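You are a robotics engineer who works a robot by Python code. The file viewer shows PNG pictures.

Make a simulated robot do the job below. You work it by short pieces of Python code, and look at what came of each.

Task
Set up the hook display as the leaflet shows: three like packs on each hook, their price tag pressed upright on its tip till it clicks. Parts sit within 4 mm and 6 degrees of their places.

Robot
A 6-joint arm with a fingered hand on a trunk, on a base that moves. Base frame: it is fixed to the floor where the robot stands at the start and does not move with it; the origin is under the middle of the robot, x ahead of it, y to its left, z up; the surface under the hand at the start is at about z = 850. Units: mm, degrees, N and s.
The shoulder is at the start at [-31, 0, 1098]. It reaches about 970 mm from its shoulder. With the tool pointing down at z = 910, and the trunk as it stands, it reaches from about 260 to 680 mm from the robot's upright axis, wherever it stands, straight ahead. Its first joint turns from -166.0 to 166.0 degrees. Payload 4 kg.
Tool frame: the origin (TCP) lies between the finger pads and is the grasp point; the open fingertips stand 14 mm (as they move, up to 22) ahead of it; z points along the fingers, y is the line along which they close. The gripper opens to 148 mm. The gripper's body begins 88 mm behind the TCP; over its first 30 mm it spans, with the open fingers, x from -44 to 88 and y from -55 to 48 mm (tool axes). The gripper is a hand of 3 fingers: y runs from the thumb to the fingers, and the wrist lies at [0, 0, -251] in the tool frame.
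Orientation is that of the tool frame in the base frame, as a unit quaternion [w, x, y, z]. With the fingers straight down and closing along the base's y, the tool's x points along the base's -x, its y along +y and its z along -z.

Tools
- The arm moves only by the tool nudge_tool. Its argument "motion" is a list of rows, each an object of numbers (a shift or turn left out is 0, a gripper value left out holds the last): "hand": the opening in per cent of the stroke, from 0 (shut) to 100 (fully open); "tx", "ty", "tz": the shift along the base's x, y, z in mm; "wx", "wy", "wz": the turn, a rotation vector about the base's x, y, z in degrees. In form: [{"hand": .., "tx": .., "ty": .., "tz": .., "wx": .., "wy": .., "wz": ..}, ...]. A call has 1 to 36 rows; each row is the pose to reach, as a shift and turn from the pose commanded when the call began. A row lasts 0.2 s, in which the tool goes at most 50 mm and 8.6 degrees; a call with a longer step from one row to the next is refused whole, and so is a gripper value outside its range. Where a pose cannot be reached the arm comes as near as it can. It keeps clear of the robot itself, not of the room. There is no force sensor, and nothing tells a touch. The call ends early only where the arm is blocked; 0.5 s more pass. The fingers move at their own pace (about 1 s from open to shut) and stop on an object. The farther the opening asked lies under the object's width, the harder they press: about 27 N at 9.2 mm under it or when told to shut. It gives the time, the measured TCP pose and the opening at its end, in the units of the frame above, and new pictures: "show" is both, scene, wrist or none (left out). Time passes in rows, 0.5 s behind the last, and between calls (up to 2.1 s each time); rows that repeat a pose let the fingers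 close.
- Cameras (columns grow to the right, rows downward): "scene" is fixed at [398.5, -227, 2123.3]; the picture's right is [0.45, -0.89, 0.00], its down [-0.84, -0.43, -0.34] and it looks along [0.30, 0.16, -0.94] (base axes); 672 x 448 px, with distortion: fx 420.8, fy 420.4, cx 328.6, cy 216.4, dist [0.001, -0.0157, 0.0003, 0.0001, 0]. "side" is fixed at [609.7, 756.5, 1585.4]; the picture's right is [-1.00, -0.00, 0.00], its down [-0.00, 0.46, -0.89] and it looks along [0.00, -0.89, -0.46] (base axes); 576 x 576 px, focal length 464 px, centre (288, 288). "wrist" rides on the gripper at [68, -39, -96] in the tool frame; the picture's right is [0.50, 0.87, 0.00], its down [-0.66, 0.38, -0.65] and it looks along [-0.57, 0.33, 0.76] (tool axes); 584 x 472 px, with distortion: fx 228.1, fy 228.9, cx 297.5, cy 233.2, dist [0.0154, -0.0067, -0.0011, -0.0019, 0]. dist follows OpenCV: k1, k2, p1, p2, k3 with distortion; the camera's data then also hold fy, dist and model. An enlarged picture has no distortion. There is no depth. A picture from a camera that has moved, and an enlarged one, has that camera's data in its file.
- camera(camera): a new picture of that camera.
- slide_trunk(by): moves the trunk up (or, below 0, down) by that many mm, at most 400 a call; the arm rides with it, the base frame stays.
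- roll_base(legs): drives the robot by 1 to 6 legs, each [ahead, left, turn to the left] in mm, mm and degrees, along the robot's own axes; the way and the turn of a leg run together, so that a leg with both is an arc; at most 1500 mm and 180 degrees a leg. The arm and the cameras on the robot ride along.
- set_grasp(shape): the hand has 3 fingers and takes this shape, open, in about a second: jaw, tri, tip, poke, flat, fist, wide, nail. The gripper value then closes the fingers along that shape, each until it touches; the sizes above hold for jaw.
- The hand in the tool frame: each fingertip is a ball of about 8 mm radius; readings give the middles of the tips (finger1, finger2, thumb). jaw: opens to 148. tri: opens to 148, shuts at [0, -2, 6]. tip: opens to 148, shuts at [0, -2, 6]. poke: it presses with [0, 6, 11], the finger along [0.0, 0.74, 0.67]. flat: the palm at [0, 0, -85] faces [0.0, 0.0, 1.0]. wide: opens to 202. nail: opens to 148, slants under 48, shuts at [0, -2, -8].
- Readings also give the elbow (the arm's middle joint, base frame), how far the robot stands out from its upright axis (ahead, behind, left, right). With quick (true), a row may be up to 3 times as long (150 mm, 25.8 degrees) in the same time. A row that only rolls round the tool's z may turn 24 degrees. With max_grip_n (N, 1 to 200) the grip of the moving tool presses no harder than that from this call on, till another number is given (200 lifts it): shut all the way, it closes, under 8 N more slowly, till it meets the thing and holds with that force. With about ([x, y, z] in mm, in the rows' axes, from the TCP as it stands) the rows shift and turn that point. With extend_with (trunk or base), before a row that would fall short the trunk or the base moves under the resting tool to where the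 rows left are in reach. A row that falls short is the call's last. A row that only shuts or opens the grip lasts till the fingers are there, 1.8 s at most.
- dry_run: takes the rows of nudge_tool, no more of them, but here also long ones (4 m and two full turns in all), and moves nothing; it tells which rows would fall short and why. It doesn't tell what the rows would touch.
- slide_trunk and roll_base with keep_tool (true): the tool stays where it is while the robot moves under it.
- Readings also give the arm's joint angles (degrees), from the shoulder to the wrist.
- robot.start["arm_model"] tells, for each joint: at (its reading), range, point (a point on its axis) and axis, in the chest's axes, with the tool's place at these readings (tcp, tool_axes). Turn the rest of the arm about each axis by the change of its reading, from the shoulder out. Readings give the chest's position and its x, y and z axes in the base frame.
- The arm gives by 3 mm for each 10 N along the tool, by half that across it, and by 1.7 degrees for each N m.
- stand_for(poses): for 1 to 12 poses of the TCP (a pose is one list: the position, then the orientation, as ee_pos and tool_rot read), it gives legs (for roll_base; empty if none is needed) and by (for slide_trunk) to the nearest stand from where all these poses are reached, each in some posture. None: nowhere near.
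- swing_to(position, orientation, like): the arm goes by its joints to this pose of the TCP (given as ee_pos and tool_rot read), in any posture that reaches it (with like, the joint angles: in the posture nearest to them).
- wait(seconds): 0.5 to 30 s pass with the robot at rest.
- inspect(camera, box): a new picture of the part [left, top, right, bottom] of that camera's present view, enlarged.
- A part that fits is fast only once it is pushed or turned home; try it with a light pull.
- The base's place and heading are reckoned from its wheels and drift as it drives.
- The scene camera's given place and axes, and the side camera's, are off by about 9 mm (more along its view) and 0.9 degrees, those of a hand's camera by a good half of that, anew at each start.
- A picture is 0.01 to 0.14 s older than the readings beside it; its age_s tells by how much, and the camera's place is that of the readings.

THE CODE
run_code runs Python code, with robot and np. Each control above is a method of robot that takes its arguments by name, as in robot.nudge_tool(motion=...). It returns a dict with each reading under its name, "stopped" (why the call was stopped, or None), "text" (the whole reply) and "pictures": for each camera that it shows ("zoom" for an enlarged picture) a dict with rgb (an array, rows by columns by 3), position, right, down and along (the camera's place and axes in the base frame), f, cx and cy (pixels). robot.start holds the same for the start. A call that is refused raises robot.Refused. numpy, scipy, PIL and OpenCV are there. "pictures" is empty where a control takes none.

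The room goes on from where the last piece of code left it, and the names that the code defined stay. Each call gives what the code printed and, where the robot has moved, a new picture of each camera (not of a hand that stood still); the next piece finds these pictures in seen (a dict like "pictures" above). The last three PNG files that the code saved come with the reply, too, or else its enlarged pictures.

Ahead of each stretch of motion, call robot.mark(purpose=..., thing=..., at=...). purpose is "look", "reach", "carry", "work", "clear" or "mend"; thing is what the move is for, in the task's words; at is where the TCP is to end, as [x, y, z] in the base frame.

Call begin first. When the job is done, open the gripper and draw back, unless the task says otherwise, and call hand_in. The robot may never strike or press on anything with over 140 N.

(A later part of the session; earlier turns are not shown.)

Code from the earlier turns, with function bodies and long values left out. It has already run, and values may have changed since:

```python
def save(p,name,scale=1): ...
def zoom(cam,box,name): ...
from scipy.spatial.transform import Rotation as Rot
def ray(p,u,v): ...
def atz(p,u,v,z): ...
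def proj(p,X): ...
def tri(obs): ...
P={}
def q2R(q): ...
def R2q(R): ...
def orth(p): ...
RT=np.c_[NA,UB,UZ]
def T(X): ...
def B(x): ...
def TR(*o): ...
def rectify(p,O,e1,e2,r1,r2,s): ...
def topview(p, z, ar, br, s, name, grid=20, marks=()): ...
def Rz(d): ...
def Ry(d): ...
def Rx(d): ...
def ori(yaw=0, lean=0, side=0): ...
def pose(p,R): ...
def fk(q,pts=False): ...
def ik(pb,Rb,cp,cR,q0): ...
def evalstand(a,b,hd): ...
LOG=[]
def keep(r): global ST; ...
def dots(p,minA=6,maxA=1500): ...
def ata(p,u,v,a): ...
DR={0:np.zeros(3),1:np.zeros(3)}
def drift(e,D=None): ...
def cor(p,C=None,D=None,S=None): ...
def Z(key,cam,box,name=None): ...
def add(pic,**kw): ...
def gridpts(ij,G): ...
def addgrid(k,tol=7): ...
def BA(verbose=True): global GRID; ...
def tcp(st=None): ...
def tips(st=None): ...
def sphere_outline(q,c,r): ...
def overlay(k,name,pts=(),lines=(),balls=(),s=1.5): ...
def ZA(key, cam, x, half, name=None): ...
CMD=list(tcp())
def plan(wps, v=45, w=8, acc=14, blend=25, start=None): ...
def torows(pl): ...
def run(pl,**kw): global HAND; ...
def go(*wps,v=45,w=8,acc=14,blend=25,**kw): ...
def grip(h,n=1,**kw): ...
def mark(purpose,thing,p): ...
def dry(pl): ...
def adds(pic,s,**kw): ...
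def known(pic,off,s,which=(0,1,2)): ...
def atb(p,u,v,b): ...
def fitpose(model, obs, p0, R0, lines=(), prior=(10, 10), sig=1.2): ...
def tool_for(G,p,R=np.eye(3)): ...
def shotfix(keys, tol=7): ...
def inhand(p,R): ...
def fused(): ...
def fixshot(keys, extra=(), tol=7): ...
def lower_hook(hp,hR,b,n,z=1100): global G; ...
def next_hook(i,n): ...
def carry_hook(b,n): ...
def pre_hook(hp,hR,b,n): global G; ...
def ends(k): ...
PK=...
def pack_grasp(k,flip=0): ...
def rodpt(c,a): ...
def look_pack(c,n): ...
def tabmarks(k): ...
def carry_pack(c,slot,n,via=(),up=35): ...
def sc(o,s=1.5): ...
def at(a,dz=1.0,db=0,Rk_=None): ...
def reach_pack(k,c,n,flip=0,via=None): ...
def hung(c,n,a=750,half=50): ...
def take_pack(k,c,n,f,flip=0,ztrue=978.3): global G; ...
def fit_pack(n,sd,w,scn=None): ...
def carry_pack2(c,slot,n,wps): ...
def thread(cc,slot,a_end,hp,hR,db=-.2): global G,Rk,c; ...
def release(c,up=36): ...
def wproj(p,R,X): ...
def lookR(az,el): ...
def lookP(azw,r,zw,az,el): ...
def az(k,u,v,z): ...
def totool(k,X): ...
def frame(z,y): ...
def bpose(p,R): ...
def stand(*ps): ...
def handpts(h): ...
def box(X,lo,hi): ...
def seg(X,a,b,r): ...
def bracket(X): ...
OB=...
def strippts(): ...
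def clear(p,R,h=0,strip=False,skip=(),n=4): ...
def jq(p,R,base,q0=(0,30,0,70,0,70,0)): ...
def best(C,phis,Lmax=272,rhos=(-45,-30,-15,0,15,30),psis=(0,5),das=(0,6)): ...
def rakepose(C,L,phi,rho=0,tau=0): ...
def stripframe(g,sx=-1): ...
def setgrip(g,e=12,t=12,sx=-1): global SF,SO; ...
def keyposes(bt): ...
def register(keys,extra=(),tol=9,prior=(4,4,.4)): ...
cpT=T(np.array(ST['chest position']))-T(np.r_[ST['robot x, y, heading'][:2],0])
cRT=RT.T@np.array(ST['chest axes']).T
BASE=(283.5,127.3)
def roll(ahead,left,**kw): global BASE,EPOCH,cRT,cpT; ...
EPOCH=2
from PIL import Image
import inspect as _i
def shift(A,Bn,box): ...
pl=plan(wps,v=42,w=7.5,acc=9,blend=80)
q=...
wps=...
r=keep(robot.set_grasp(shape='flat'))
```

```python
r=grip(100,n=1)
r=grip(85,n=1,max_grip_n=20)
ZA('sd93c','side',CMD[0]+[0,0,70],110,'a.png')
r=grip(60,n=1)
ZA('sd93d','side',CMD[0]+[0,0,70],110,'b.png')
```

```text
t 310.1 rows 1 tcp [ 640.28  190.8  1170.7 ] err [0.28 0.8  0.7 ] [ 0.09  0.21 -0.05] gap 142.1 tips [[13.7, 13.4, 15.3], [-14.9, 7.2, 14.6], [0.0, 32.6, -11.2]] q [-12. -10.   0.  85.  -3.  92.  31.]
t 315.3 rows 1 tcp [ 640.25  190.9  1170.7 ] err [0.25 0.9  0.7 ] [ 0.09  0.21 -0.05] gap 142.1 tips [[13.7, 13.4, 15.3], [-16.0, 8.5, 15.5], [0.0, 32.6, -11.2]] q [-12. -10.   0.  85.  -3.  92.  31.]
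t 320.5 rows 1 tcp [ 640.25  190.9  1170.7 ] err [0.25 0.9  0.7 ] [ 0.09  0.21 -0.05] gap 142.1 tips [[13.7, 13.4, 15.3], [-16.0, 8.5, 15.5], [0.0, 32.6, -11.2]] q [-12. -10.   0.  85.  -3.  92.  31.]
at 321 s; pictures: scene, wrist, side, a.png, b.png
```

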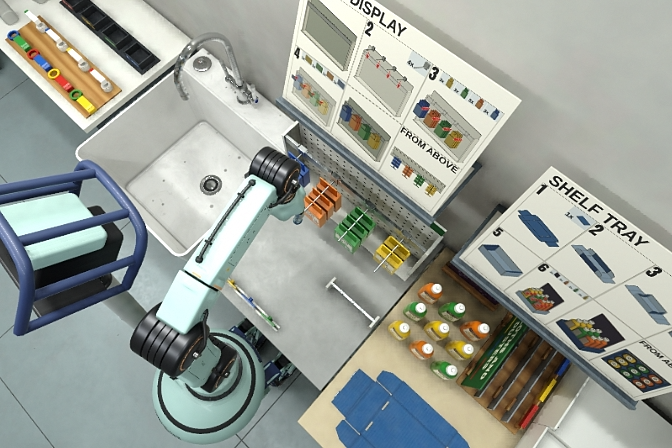

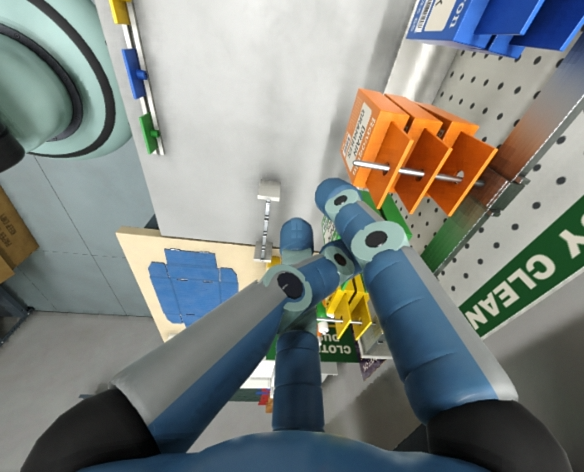

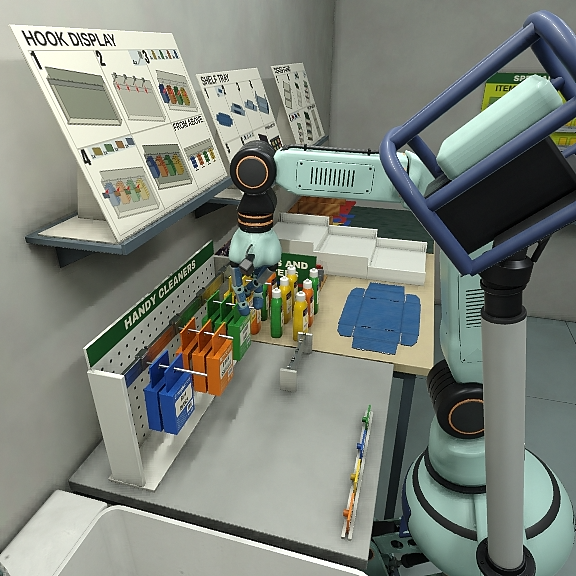

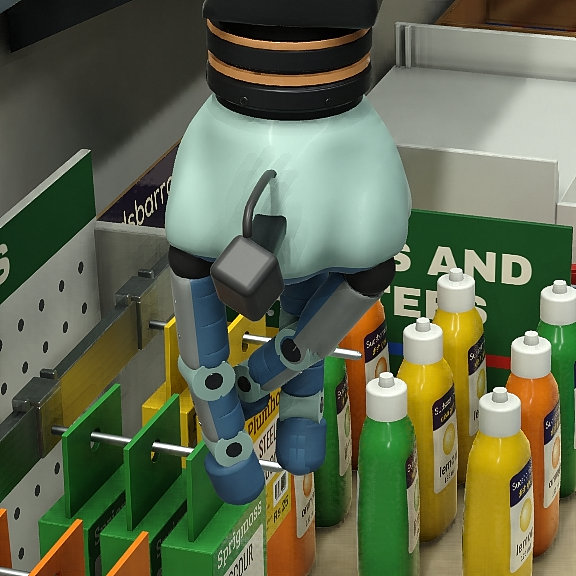

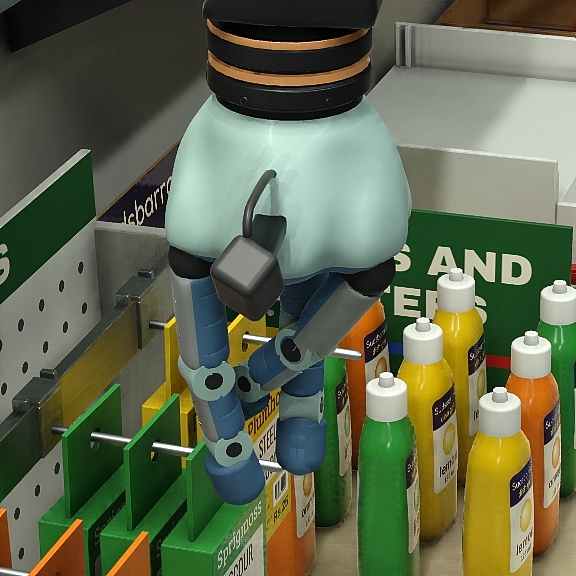

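```python
def big(k,name,w=1100):
    im=Image.fromarray(P[k]['rgb']); s=w/im.size[0]; im.resize((int(im.size[0]*s),int(im.size[1]*s)),Image.LANCZOS).save(name)
big('w_legs','a.png');big('w0','b.png');big('sc0','c.png',1344)
for l in LOG:
    if 'robot x, y, heading' in l:
        k=(tuple(l['robot x, y, heading']),tuple(l['trunk travel left (down, up)']))
        if k!=globals().get('_k'): print(l['clock'],k,l['stands out'],l['stopped'])
        _k=k
```

```text
2.3 ((186.4, 111.6, -15.2), (-250.0, 67.0)) [299.0, 293.0, 340.0, 431.0] None
6.8 ((186.6, 111.7, -15.2), (-250.0, 67.0)) [434.0, 293.0, 341.0, 260.0] None
15.6 ((186.5, 111.7, -15.2), (-250.0, 67.0)) [618.0, 293.0, 340.0, 260.0] None
17.8 ((186.6, 111.7, -15.2), (-250.0, 67.0)) [621.0, 293.0, 341.0, 260.0] None
30.1 ((186.6, 111.8, -15.2), (-250.0, 67.0)) [430.0, 293.0, 341.0, 260.0] None
31.5 ((186.5, 111.7, -15.2), (-250.0, 67.0)) [436.0, 293.0, 341.0, 260.0] None
33.0 ((186.6, 111.7, -15.2), (-250.0, 67.0)) [429.0, 293.0, 341.0, 260.0] None
42.6 ((186.5, 111.7, -15.2), (-250.0, 67.0)) [621.0, 293.0, 341.0, 260.0] None
45.0 ((186.6, 111.7, -15.2), (-250.0, 67.0)) [626.0, 293.0, 341.0, 260.0] None
46.2 ((186.5, 111.7, -15.2), (-250.0, 67.0)) [625.0, 293.0, 341.0, 260.0] None
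47.4 ((186.6, 111.7, -15.2), (-250.0, 67.0)) [630.0, 293.0, 341.0, 260.0] None
52.8 ((186.5, 111.7, -15.2), (-250.0, 67.0)) [429.0, 293.0, 341.0, 278.0] None
58.3 ((186.6, 111.7, -15.2), (-250.0, 67.0)) [616.0, 293.0, 340.0, 260.0] None
62.1 ((186.5, 111.7, -15.2), (-250.0, 67.0)) [625.0, 293.0, 341.0, 260.0] None
63.4 ((186.6, 111.7, -15.2), (-250.0, 67.0)) [625.0, 293.0, 340.0, 260.0] None
64.5 ((186.5, 111.7, -15.2), (-250.0, 67.0)) [628.0, 293.0, 341.0, 260.0] None
68.3 ((186.6, 111.7, -15.2), (-250.0, 67.0)) [434.0, 293.0, 341.0, 321.0] None
69.4 ((186.6, 111.8, -15.2), (-250.0, 67.0)) [428.0, 293.0, 341.0, 320.0] None
70.5 ((186.6, 111.7, -15.2), (-250.0, 67.0)) [428.0, 293.0, 341.0, 320.0] None
76.3 ((186.5, 111.7, -15.2), (-250.0, 67.0)) [620.0, 293.0, 341.0, 260.0] None
77.8 ((186.6, 111.7, -15.2), (-250.0, 67.0)) [621.0, 293.0, 340.0, 260.0] None
79.0 ((186.5, 111.7, -15.2), (-250.0, 67.0)) [621.0, 293.0, 340.0, 260.0] None
81.0 ((186.6, 111.7, -15.2), (-250.0, 67.0)) [622.0, 293.0, 341.0, 260.0] None
93.6 ((186.5, 111.7, -15.2), (-250.0, 67.0)) [483.0, 293.0, 341.0, 260.0] None
95.5 ((186.6, 111.7, -15.2), (-250.0, 67.0)) [483.0, 293.0, 340.0, 260.0] None
102.2 ((186.5, 111.7, -15.2), (-250.0, 67.0)) [643.0, 293.0, 340.0, 277.0] None
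110.5 ((186.6, 111.7, -15.2), (-250.0, 67.0)) [530.0, 293.0, 341.0, 260.0] None
121.1 ((186.5, 111.7, -15.2), (-250.0, 67.0)) [646.0, 293.0, 341.0, 282.0] None
122.9 ((186.6, 111.7, -15.2), (-250.0, 67.0)) [640.0, 293.0, 340.0, 289.0] None
139.4 ((186.5, 111.7, -15.2), (-250.0, 67.0)) [654.0, 293.0, 341.0, 260.0] None
143.5 ((186.6, 111.7, -15.2), (-250.0, 67.0)) [402.0, 293.0, 340.0, 260.0] None
155.2 ((186.5, 111.7, -15.2), (-250.0, 67.0)) [639.0, 293.0, 341.0, 260.0] None
159.0 ((186.6, 111.7, -15.2), (-250.0, 67.0)) [458.0, 293.0, 341.0, 260.0] None
169.6 ((186.5, 111.7, -15.2), (-250.0, 67.0)) [619.0, 293.0, 341.0, 260.0] None
174.2 ((186.6, 111.7, -15.2), (-250.0, 67.0)) [524.0, 293.0, 340.0, 260.0] None
179.7 ((186.5, 111.7, -15.2), (-250.0, 67.0)) [554.0, 293.0, 341.0, 260.0] None
188.5 ((186.6, 111.7, -15.2), (-250.0, 67.0)) [410.0, 293.0, 341.0, 260.0] None
198.8 ((186.5, 111.7, -15.2), (-250.0, 67.0)) [642.0, 293.0, 341.0, 260.0] None
200.5 ((186.6, 111.7, -15.2), (-250.0, 67.0)) [636.0, 293.0, 341.0, 260.0] None
205.0 ((186.5, 111.7, -15.2), (-250.0, 67.0)) [666.0, 293.0, 340.0, 260.0] None
207.4 ((186.6, 111.7, -15.2), (-250.0, 67.0)) [662.0, 293.0, 340.0, 260.0] None
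209.5 ((186.5, 111.7, -15.2), (-250.0, 67.0)) [659.0, 293.0, 340.0, 260.0] None
213.9 ((186.6, 111.7, -15.2), (-250.0, 67.0)) [660.0, 293.0, 341.0, 260.0] None
221.3 ((186.5, 111.7, -15.2), (-250.0, 67.0)) [398.0, 293.0, 341.0, 260.0] None
221.8 ((186.6, 111.7, -15.2), (-250.0, 67.0)) [399.0, 293.0, 341.0, 260.0] None
231.8 ((186.5, 111.7, -15.2), (-250.0, 67.0)) [652.0, 293.0, 341.0, 260.0] None
235.8 ((186.6, 111.7, -15.2), (-250.0, 67.0)) [443.0, 293.0, 341.0, 260.0] None
245.2 ((186.5, 111.7, -15.2), (-250.0, 67.0)) [616.0, 293.0, 341.0, 260.0] None
249.3 ((186.6, 111.7, -15.2), (-250.0, 67.0)) [364.0, 293.0, 340.0, 306.0] None
263.0 ((186.5, 111.7, -15.2), (-250.0, 67.0)) [638.0, 293.0, 341.0, 260.0] None
269.0 ((186.6, 111.7, -15.2), (-250.0, 67.0)) [636.0, 293.0, 444.0, 260.0] None
271.2 ((186.5, 111.7, -15.2), (-250.0, 67.0)) [791.0, 293.0, 431.0, 260.0] None
278.5 ((186.6, 111.7, -15.2), (-250.0, 67.0)) [453.0, 293.0, 340.0, 260.0] None
280.7 ((186.6, 111.7, -15.2), (-140.0, 177.0)) [453.0, 316.0, 341.0, 260.0] None
287.2 ((307.2, 46.9, -15.5), (-140.0, 177.0)) [325.0, 316.0, 341.0, 260.0] stopped in leg 1: the robot was blocked (the scanner: something stands in the base's way); the commanded pose is now the measured one
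295.8 ((307.3, 46.9, -15.5), (-140.0, 177.0)) [386.0, 316.0, 341.0, 690.0] None
298.5 ((307.2, 46.8, -15.5), (-140.0, 177.0)) [417.0, 316.0, 340.0, 689.0] None
299.6 ((307.3, 46.9, -15.5), (-140.0, 177.0)) [413.0, 316.0, 340.0, 689.0] None
303.5 ((307.2, 46.9, -15.5), (-140.0, 177.0)) [344.0, 316.0, 340.0, 677.0] None
308.5 ((307.3, 46.9, -15.5), (-140.0, 177.0)) [410.0, 316.0, 340.0, 260.0] None
309.4 ((307.2, 46.9, -15.5), (-140.0, 177.0)) [405.0, 316.0, 341.0, 260.0] None
at 321 s; pictures: a.png, b.png, c.png
```

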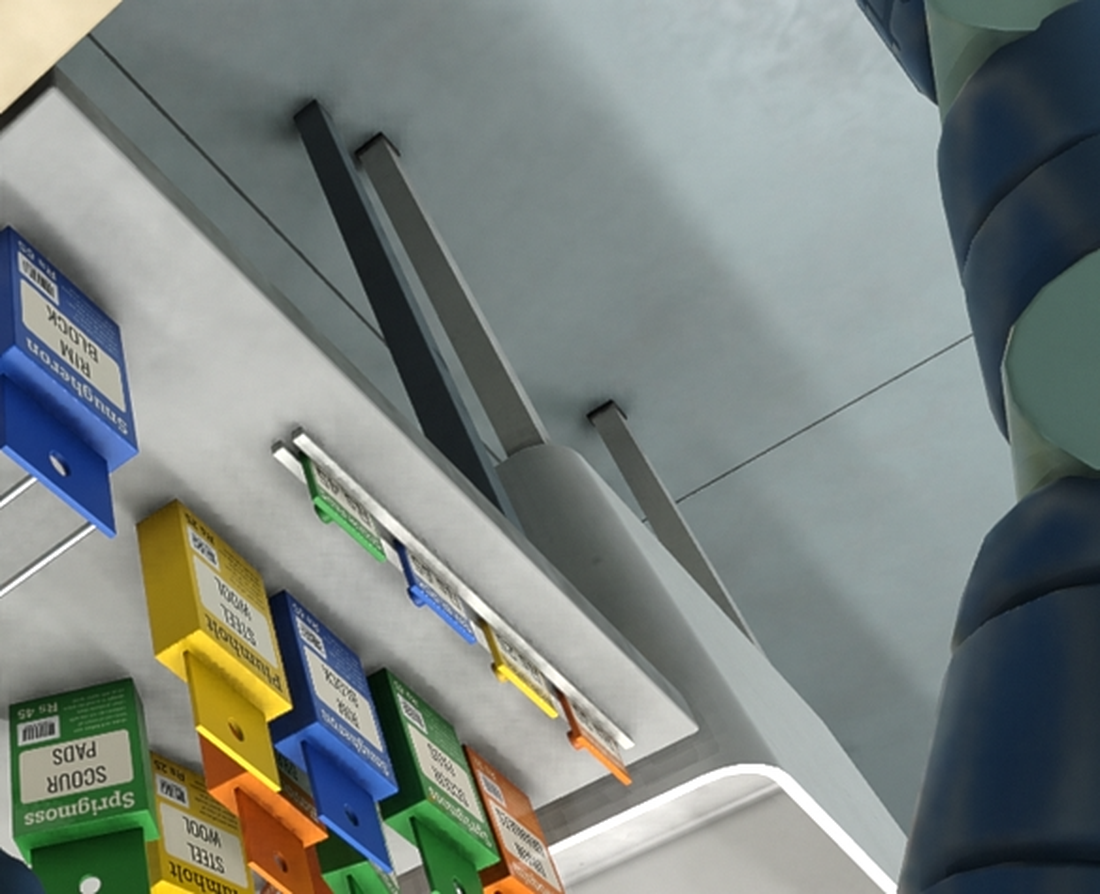

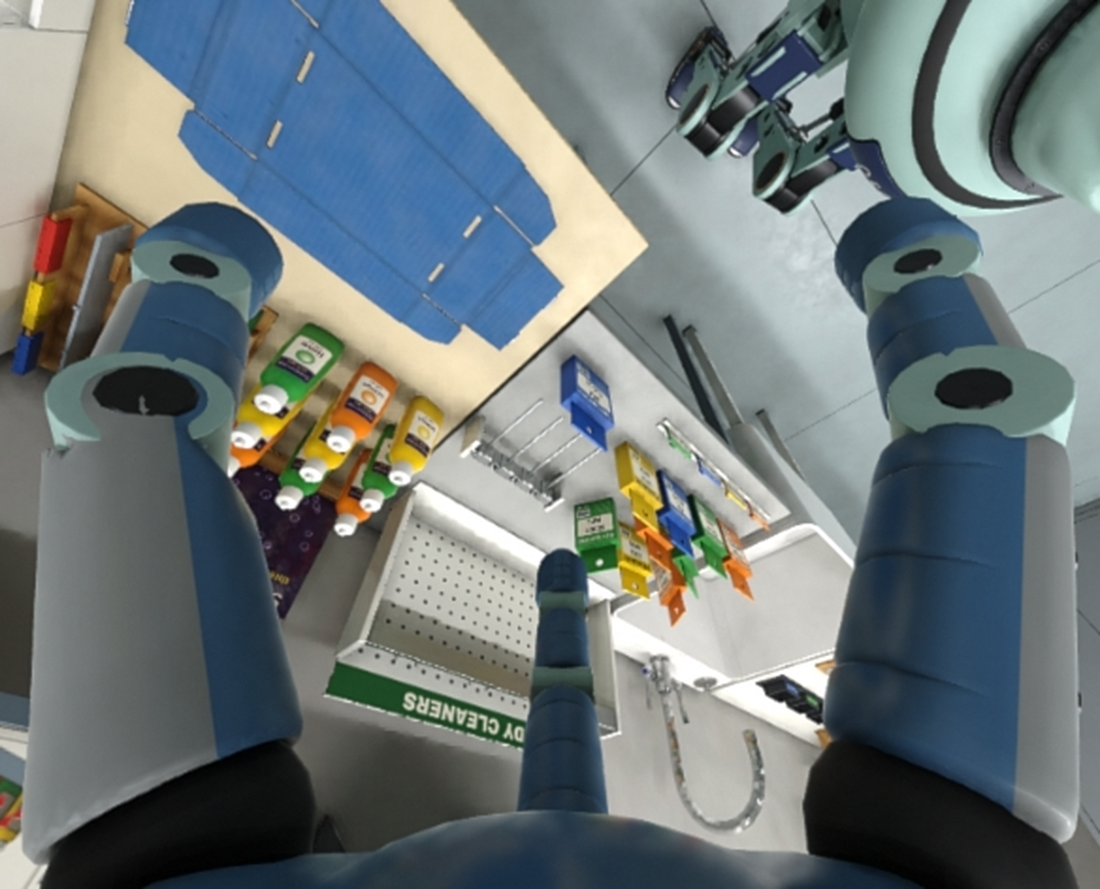

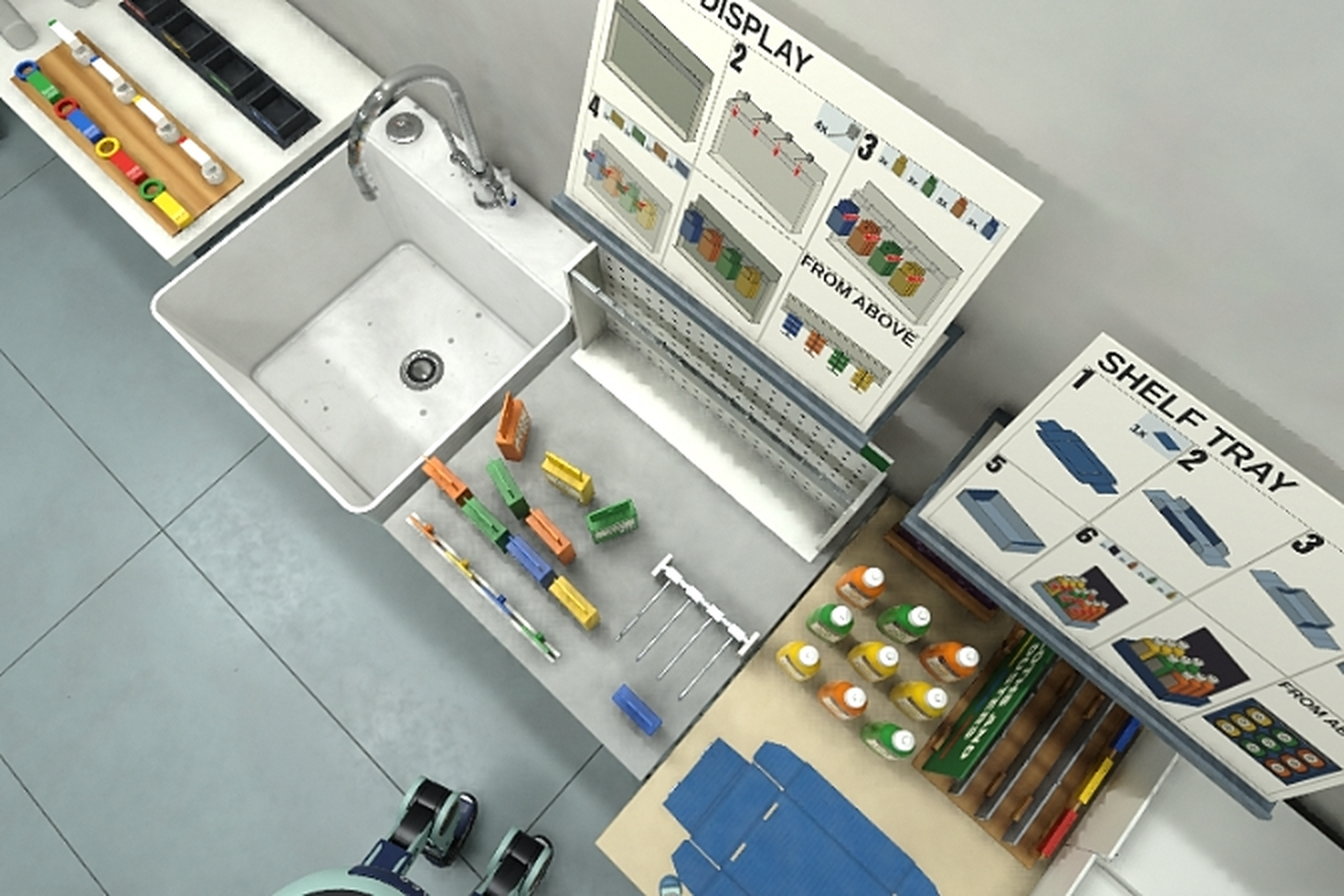

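```python
import linecache
ks=[k for k in linecache.cache if not k.startswith('/')]
print('legs',az('sd_robot',187,547,0),az('w_legs',163,56,0),az('w_legs',198,73,0),az('w_legs',320,216,0))
print('beige corner',az('sc_robot',570,350,850), az('sc0',298,422,850))
def narrow(psi=4,pitch=0,roll=0):
    # hand points along -b, yawed psi toward the wall, pitched down; thumb toward wall, camera on top
    R0=frame([0,-1,0],[-1,0,0])
    return Rz(psi)@Rx(pitch)@R0@Rz(roll)
print(narrow(0,0),narrow(5,10))
hi=([910,298,1000],narrow(4));lo=([912,305,900],narrow(6,5))
stand(hi);stand(lo);stand(hi,lo)
big('sd_robot','a.png',900);big('sdR2','b.png',900);big('w82','c.png',900)
```

```text
legs [ 336.61 -160.05    0.  ] [434.65 372.26   0.  ] [406.05 451.81   0.  ] [407.89 956.89   0.  ]
beige corner [ 286.15 -147.78  850.  ] [ 284.6  -150.23  850.  ]
[[ 0. -1.  0.]
 [ 0.  0. -1.]
 [ 1.  0.  0.]] [[ 0.02 -1.    0.09]
 [-0.17 -0.09 -0.98]
 [ 0.98  0.   -0.17]]
legs: None
by: None
legs: None
by: None
legs: None
by: None
at 321 s; pictures: scene, wrist, side, a.png, b.png, c.png
```

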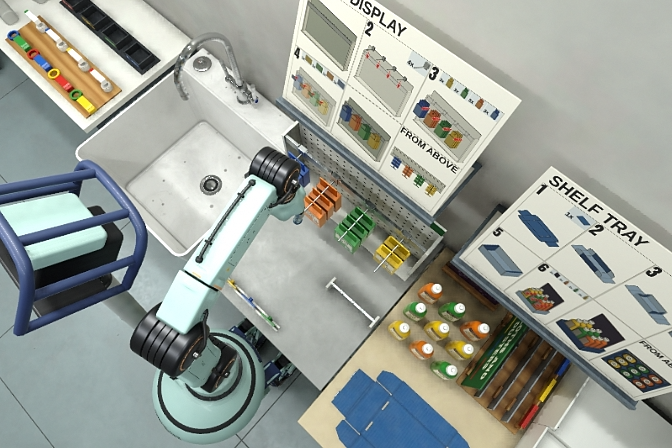

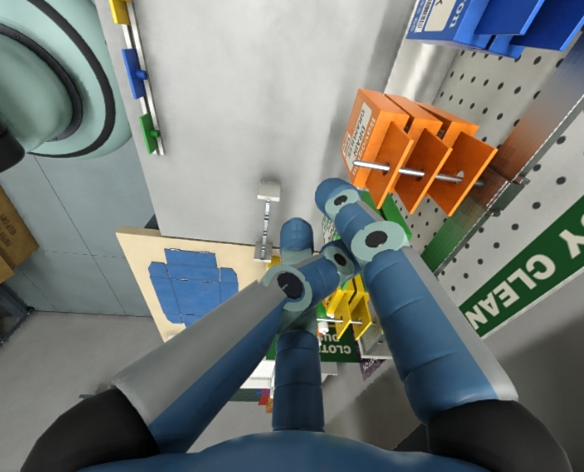

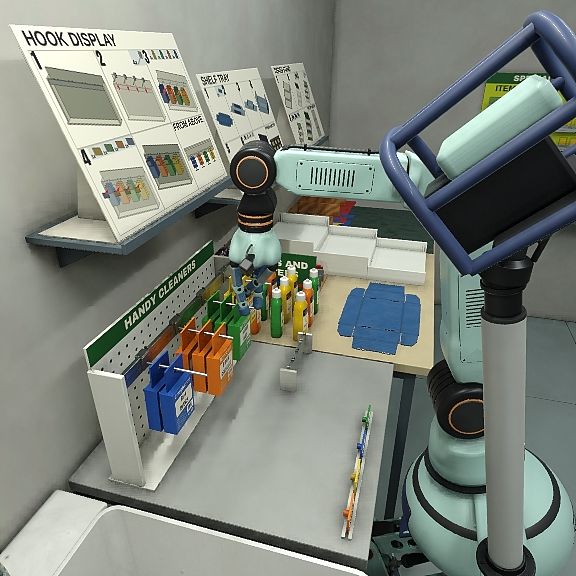

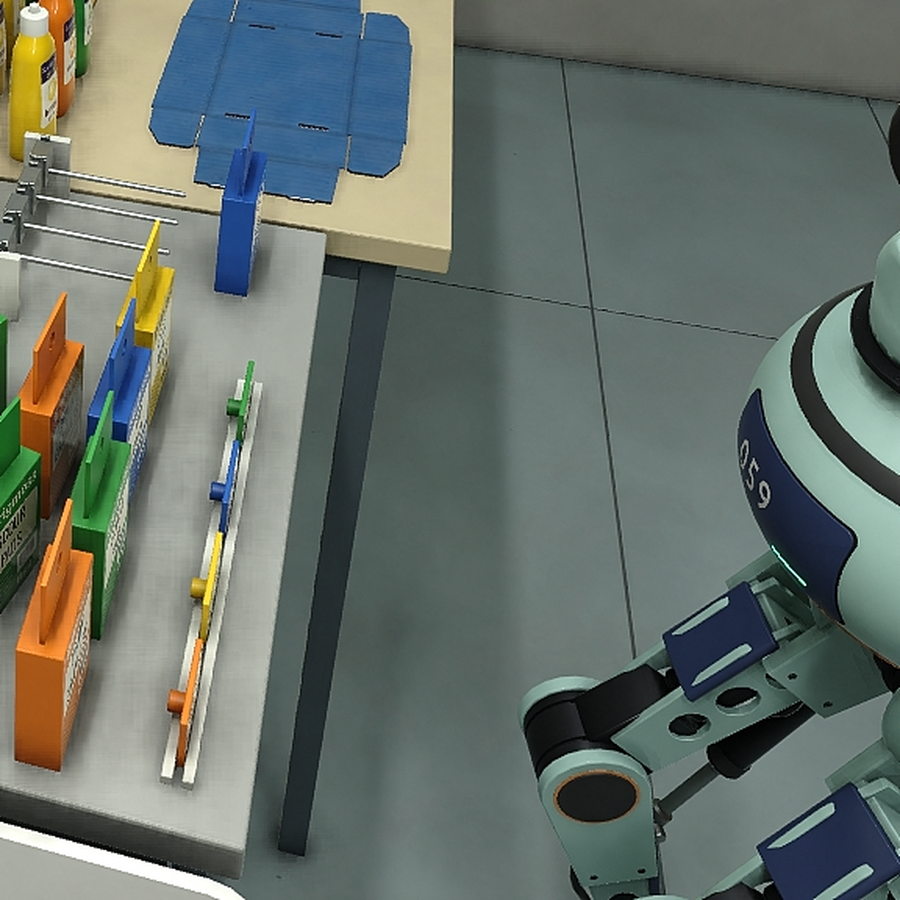

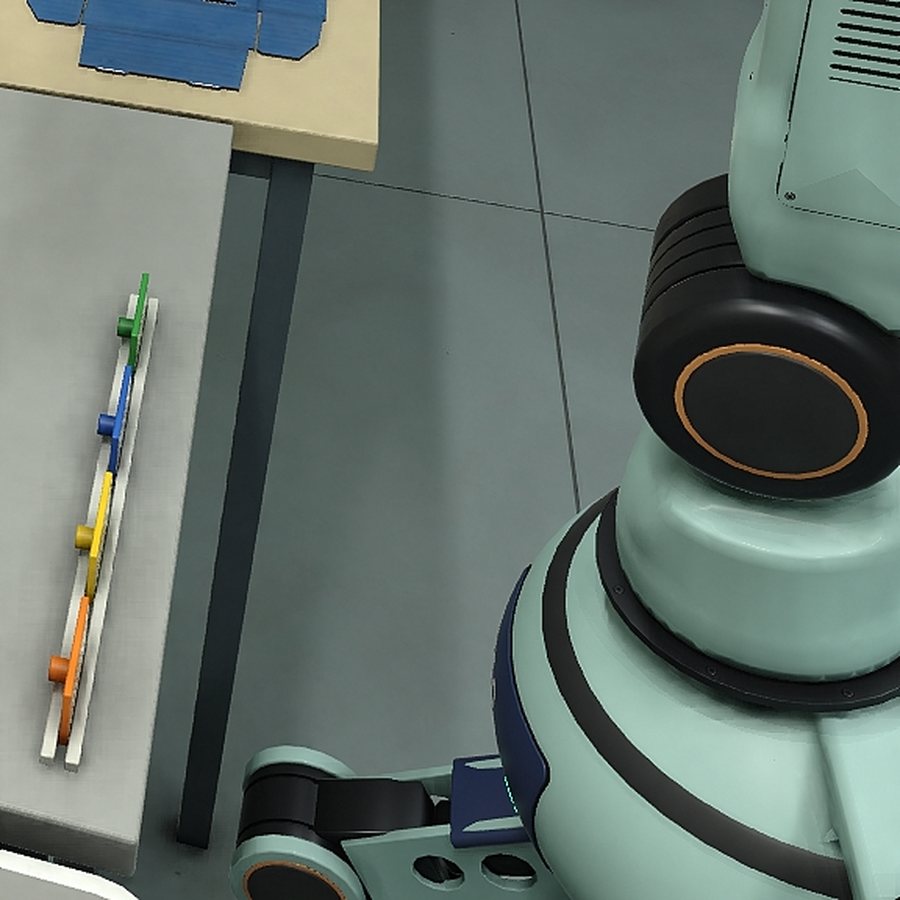

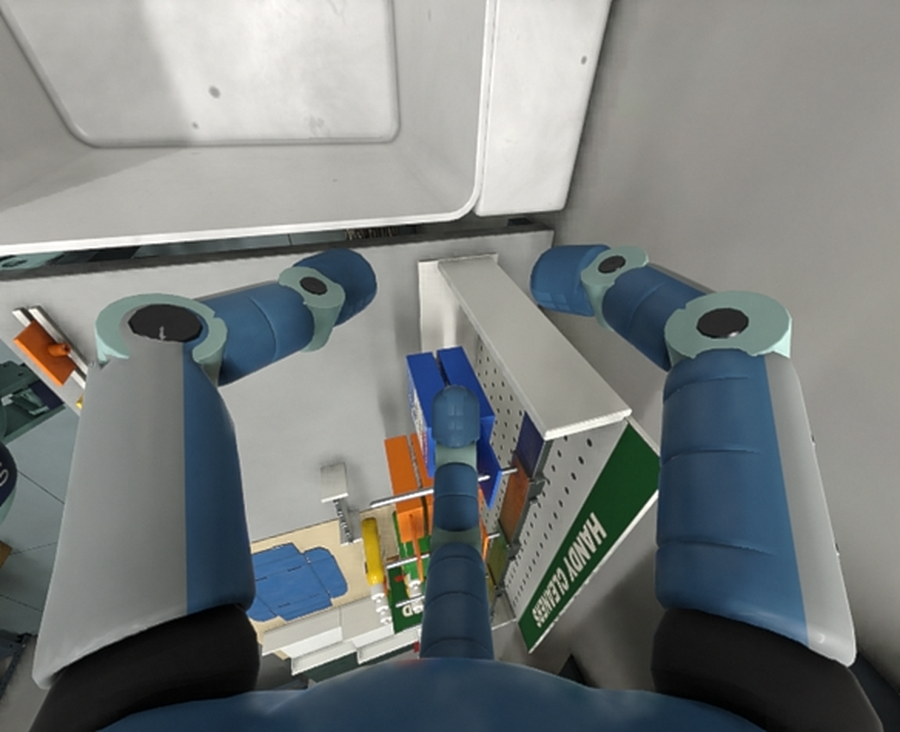

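```python
print('white table corner',az('sc0',88,132,850),'sink corners',az('sc0',187,256,863),az('sc0',76,150,863))
Z('scTap','scene',[165,20,315,120],'a.png')
big('tap','b.png',900)
cp0=np.array([-60.2+1.6,0.8+2.0,1104.3]);cR0=np.array(robot.start['chest axes']).T
cp110,cR110=cpT.copy(),cRT.copy()
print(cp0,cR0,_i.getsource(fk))
def jq2(p,R,base,q0,cp=cp0,cR=cR0):
    q,e=ik(p,R,np.r_[base,0]+cp,cR,q0);return q,e
for base in [(255,690),(270,704),(240,680)]:
  for nm,(p,R) in dict(hi=([910,298,1020],narrow(4)),ret=([900,382,1020],narrow(12,6)),lo=([912,305,900],narrow(6,5)),mouth=([915,415,905],narrow(35,20))).items():
    for q0 in [(15,50,0,50,90,80,-90),(15,50,0,50,-90,80,90)]:
        q,e=jq2(np.array(p,float),R,base,q0)
        if e<1 and q[5]>0: print(base,nm,np.round(q),round(e,1));break
    else: print(base,nm,'no',np.round(q),e)
```

```text
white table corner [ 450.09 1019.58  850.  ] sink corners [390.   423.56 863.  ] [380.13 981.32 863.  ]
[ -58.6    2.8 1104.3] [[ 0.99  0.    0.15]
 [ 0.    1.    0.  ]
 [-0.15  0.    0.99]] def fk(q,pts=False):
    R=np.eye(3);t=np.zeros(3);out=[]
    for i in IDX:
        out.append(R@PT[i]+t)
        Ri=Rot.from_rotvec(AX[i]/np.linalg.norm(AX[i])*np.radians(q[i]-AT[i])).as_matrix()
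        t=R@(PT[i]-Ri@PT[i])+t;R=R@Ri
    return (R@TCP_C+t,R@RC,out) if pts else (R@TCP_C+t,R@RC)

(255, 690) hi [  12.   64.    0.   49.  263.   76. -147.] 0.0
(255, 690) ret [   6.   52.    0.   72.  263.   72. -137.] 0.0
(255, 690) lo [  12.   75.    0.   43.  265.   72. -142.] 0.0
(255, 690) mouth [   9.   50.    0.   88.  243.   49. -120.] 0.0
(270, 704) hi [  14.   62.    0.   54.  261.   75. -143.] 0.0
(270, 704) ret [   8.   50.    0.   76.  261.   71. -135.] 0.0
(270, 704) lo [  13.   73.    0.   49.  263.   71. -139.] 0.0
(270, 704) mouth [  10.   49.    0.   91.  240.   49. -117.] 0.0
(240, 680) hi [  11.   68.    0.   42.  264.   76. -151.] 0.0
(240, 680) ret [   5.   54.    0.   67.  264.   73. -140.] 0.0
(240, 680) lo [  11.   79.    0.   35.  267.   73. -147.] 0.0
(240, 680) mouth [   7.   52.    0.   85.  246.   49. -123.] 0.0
at 321 s; pictures: a.png, b.png
```

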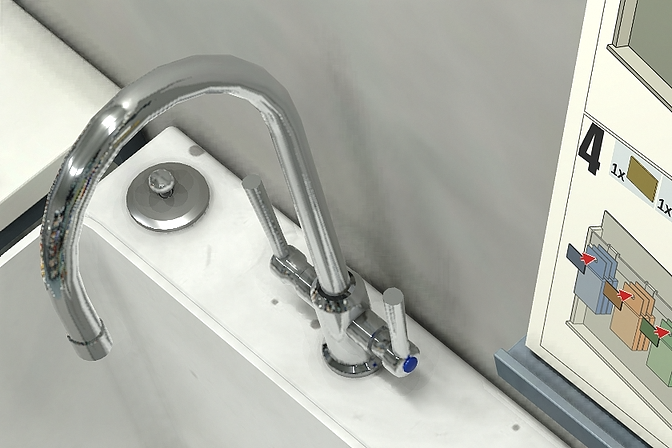

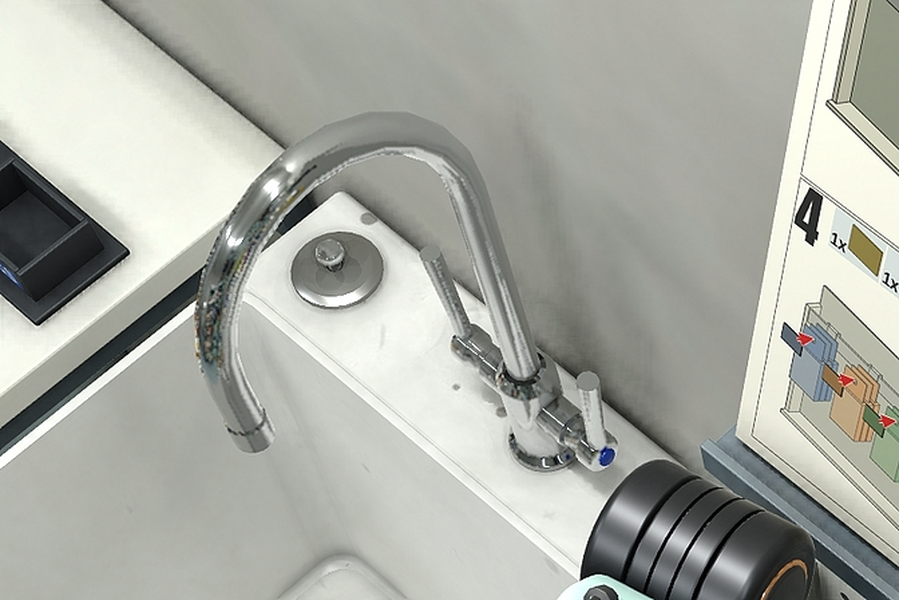

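```python
base=az('scTap',351,356,859);print('base',base)
q=cor(P['scTap'])
def ray(k,u,v):
    q=cor(P[k]);d=q['along']+q['right']*(u+.5-q['cx'])/q['f']+q['down']*(v+.5-q['cy'])/q['f'];o=T(q['position']);return o,RT.T@d
def onplane(k,u,v,i,val):
    o,d=ray(k,u,v);return o+d*(val-o[i])/d[i]
for nm,(u,v) in dict(hubR=(408,362),topR=(393,296),topL=(251,181),hubL=(277,262),collar=(335,297),riser=(283,130)).items(): print(nm,onplane('scTap',u,v,0,base[0]))
for nm,(u,v) in dict(end=(92,348),s1=(62,270),s2=(75,180),s3=(130,100),s4=(210,72),s5=(270,105)).items(): print(nm,onplane('scTap',u,v,1,base[1]))
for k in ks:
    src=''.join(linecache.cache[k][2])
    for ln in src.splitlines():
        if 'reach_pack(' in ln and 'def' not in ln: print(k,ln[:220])
print(PK)
big('w58','a.png',900) if 'w58' in P else None
big('sc_packs','b.png',1000);big('w_packs','c.png',1000)
```

```text
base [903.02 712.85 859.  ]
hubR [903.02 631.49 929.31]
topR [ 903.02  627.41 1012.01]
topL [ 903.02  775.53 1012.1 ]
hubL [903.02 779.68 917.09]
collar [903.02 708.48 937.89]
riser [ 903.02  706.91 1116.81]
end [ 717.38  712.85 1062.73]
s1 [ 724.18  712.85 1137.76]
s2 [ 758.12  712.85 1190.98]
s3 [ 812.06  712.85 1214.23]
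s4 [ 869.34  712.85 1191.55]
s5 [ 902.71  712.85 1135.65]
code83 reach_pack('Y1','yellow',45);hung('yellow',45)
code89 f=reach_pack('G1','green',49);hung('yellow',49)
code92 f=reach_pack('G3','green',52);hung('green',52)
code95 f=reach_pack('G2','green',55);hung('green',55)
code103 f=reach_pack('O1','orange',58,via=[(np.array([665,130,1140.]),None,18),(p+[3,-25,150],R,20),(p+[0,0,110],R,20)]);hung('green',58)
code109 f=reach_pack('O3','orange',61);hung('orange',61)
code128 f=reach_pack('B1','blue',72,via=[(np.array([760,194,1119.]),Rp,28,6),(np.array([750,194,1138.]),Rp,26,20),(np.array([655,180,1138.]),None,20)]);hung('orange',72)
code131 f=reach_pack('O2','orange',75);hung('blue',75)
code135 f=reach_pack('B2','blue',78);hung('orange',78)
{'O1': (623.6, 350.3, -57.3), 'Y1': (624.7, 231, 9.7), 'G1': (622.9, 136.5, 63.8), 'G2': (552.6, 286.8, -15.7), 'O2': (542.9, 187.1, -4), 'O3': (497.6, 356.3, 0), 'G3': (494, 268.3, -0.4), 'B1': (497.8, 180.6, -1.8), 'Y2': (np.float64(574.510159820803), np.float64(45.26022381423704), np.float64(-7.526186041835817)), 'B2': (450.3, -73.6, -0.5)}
at 321 s; pictures: a.png, b.png, c.png
```

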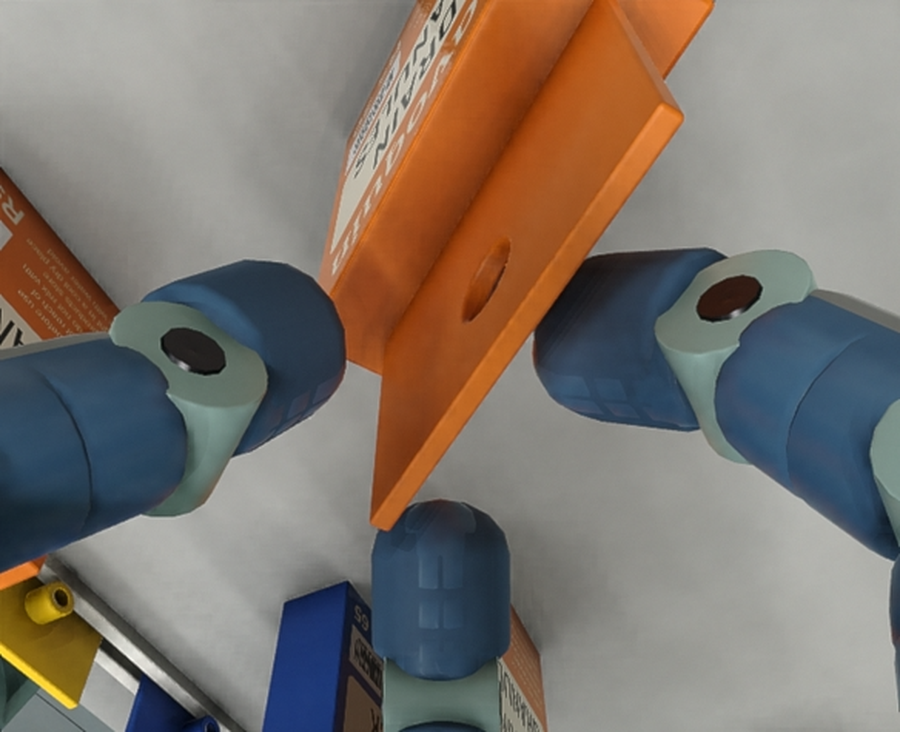

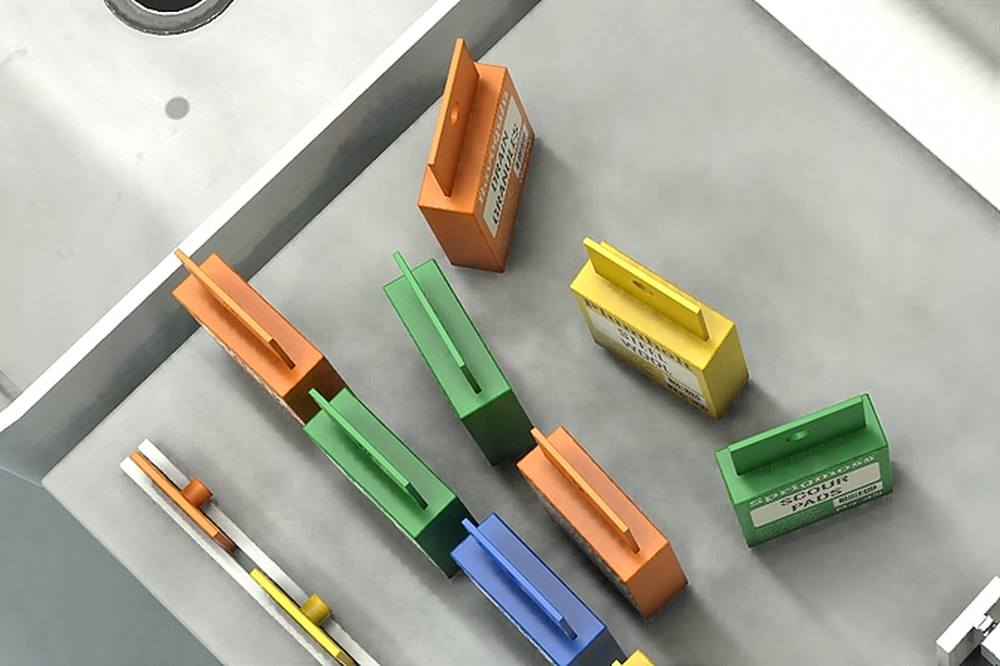

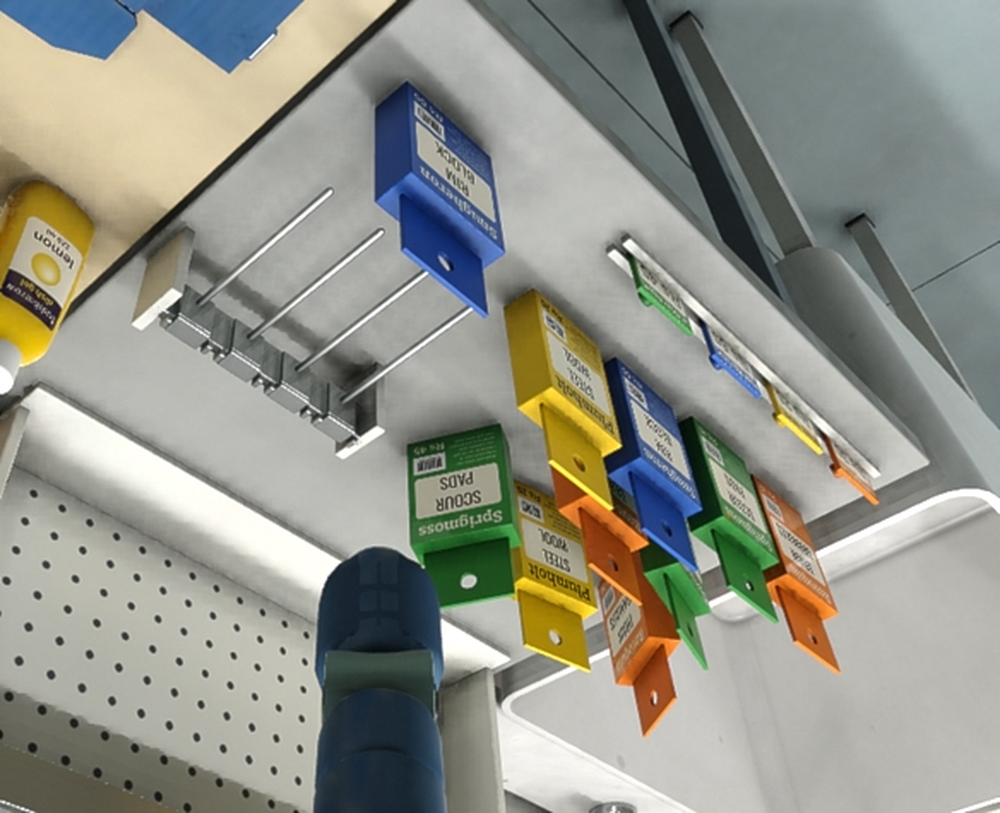

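```python
def tapd(X):
    arc=[[811+92*np.cos(t),705,1125+92*np.sin(t)] for t in np.linspace(0,np.pi,9)]
    L=[seg(X,[903,705,860],[903,705,940],22),seg(X,[903,705,940],[903,705,1125],13),seg(X,[719,705,1125],[718,705,1068],14),
       seg(X,[903,640,925],[903,627,1008],8),seg(X,[903,634,925],[903,775,925],16)]+[seg(X,arc[i],arc[i+1],14) for i in range(8)]
    return np.min(L,axis=0)
OB['tap']=tapd
def rolls(legs,**kw):
    global EPOCH,BASE
    def basepose():
        x,y,h=ST['robot x, y, heading'];Rd,td=drift(EPOCH);return T(Rd@np.array([x,y,0.])+td),h
    o0,h0=basepose();r=keep(robot.roll_base(legs=legs,**kw));o1,h1=basepose()
    EPOCH+=1;DR[EPOCH]=DR[EPOCH-1].copy()
    p,R=tcp()
    if r['stopped']: print('STOPPED',r['text']);CMD[0],CMD[1]=p,R
    elif not kw.get('keep_tool'): CMD[0]=o1+Rz(h1-h0)@(CMD[0]-o0);CMD[1]=Rz(h1-h0)@CMD[1]
    BASE=tuple(o1[:2]);print('t',r['clock'],'base',o1,h1,'tcp',p,'err',p-CMD[0],np.degrees(Rot.from_matrix(R@CMD[1].T).as_rotvec()))
mark('reach','packs behind the display',[607,765,1170])
rolls([[-150,70,0],[-15,402,0],[133,102,0]])
```

```text
STOPPED clock: 329.6
ee_pos: [702.9, 526.1, 1171.6]
tool_rot: [0.012, 0.888, 0.459, 0.012]
finger_gap: 142.1
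shape: flat
fingertips: [[13.7, 13.4, 15.3], [-16.0, 8.5, 15.5], [0.0, 32.6, -11.2]]
joint angles: [-12.0, -9.8, 0.0, 85.3, -2.7, 91.3, 31.5]
elbow: [352.5, 552.4, 1365.4]
trunk travel left (down, up): [-140.0, 177.0]
robot x, y, heading: [345.8, 564.3, -15.6]
stands out: [404.0, 316.0, 341.0, 260.0]
chest position: [279.4, 580.0, 997.5]
chest axes: [[0.9438, -0.2635, -0.1996], [0.2689, 0.9632, 0.0], [0.1922, -0.0537, 0.9799]]
stopped in leg 3: the robot was blocked (the scanner: something stands in the base's way); the commanded pose is now the measured one
t 329.6 base [183.41 636.89   0.  ] -15.6 tcp [ 537.96  694.12 1171.6 ] err [0. 0. 0.] [0. 0. 0.]
at 330 s; pictures: scene, wrist, side
```

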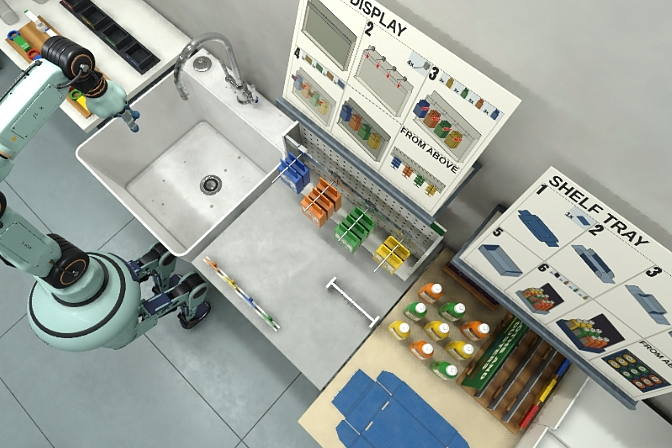

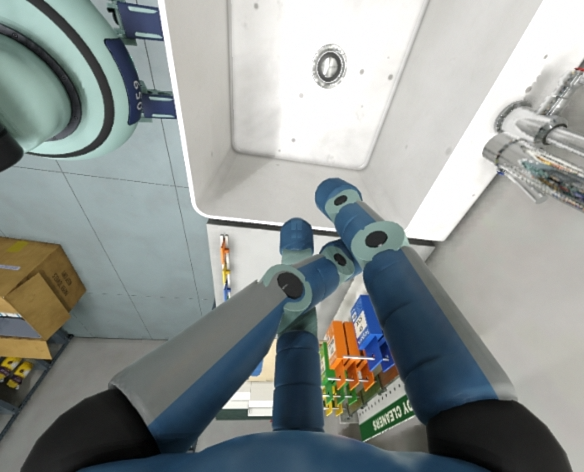

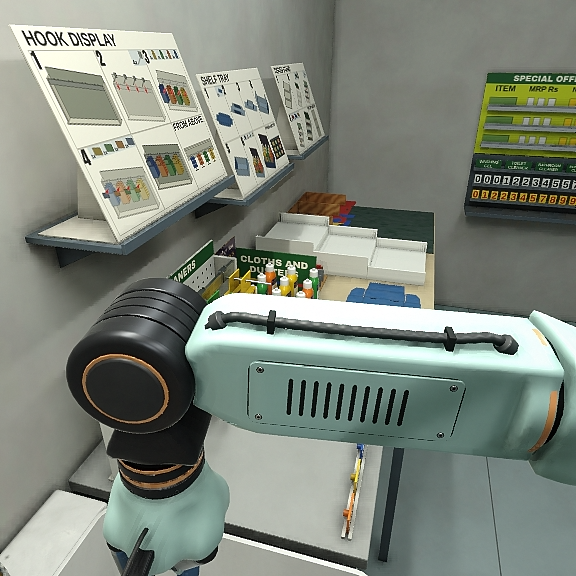

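```python
rolls([[10,55,0],[62,13,0]])
```

```text
STOPPED clock: 334.1
ee_pos: [777.4, 571.4, 1171.7]
tool_rot: [0.012, 0.888, 0.459, 0.012]
finger_gap: 142.1
shape: flat
fingertips: [[13.7, 13.4, 15.3], [-16.0, 8.5, 15.5], [0.0, 32.6, -11.2]]
joint angles: [-12.0, -9.8, 0.0, 85.3, -2.7, 91.3, 31.5]
elbow: [424.0, 598.3, 1364.8]
trunk travel left (down, up): [-140.0, 177.0]
robot x, y, heading: [411.0, 608.0, -15.5]
stands out: [404.0, 316.0, 341.0, 260.0]
chest position: [350.8, 624.9, 996.4]
chest axes: [[0.9442, -0.2621, -0.1996], [0.2675, 0.9636, 0.0], [0.1923, -0.0534, 0.9799]]
stopped in leg 2: the robot was blocked (the scanner: something stands in the base's way); the commanded pose is now the measured one
t 334.1 base [234.79 696.23   0.  ] -15.5 tcp [ 597.89  757.45 1171.7 ] err [0. 0. 0.] [0. 0. 0.]
at 334 s; pictures: scene, wrist, side
```

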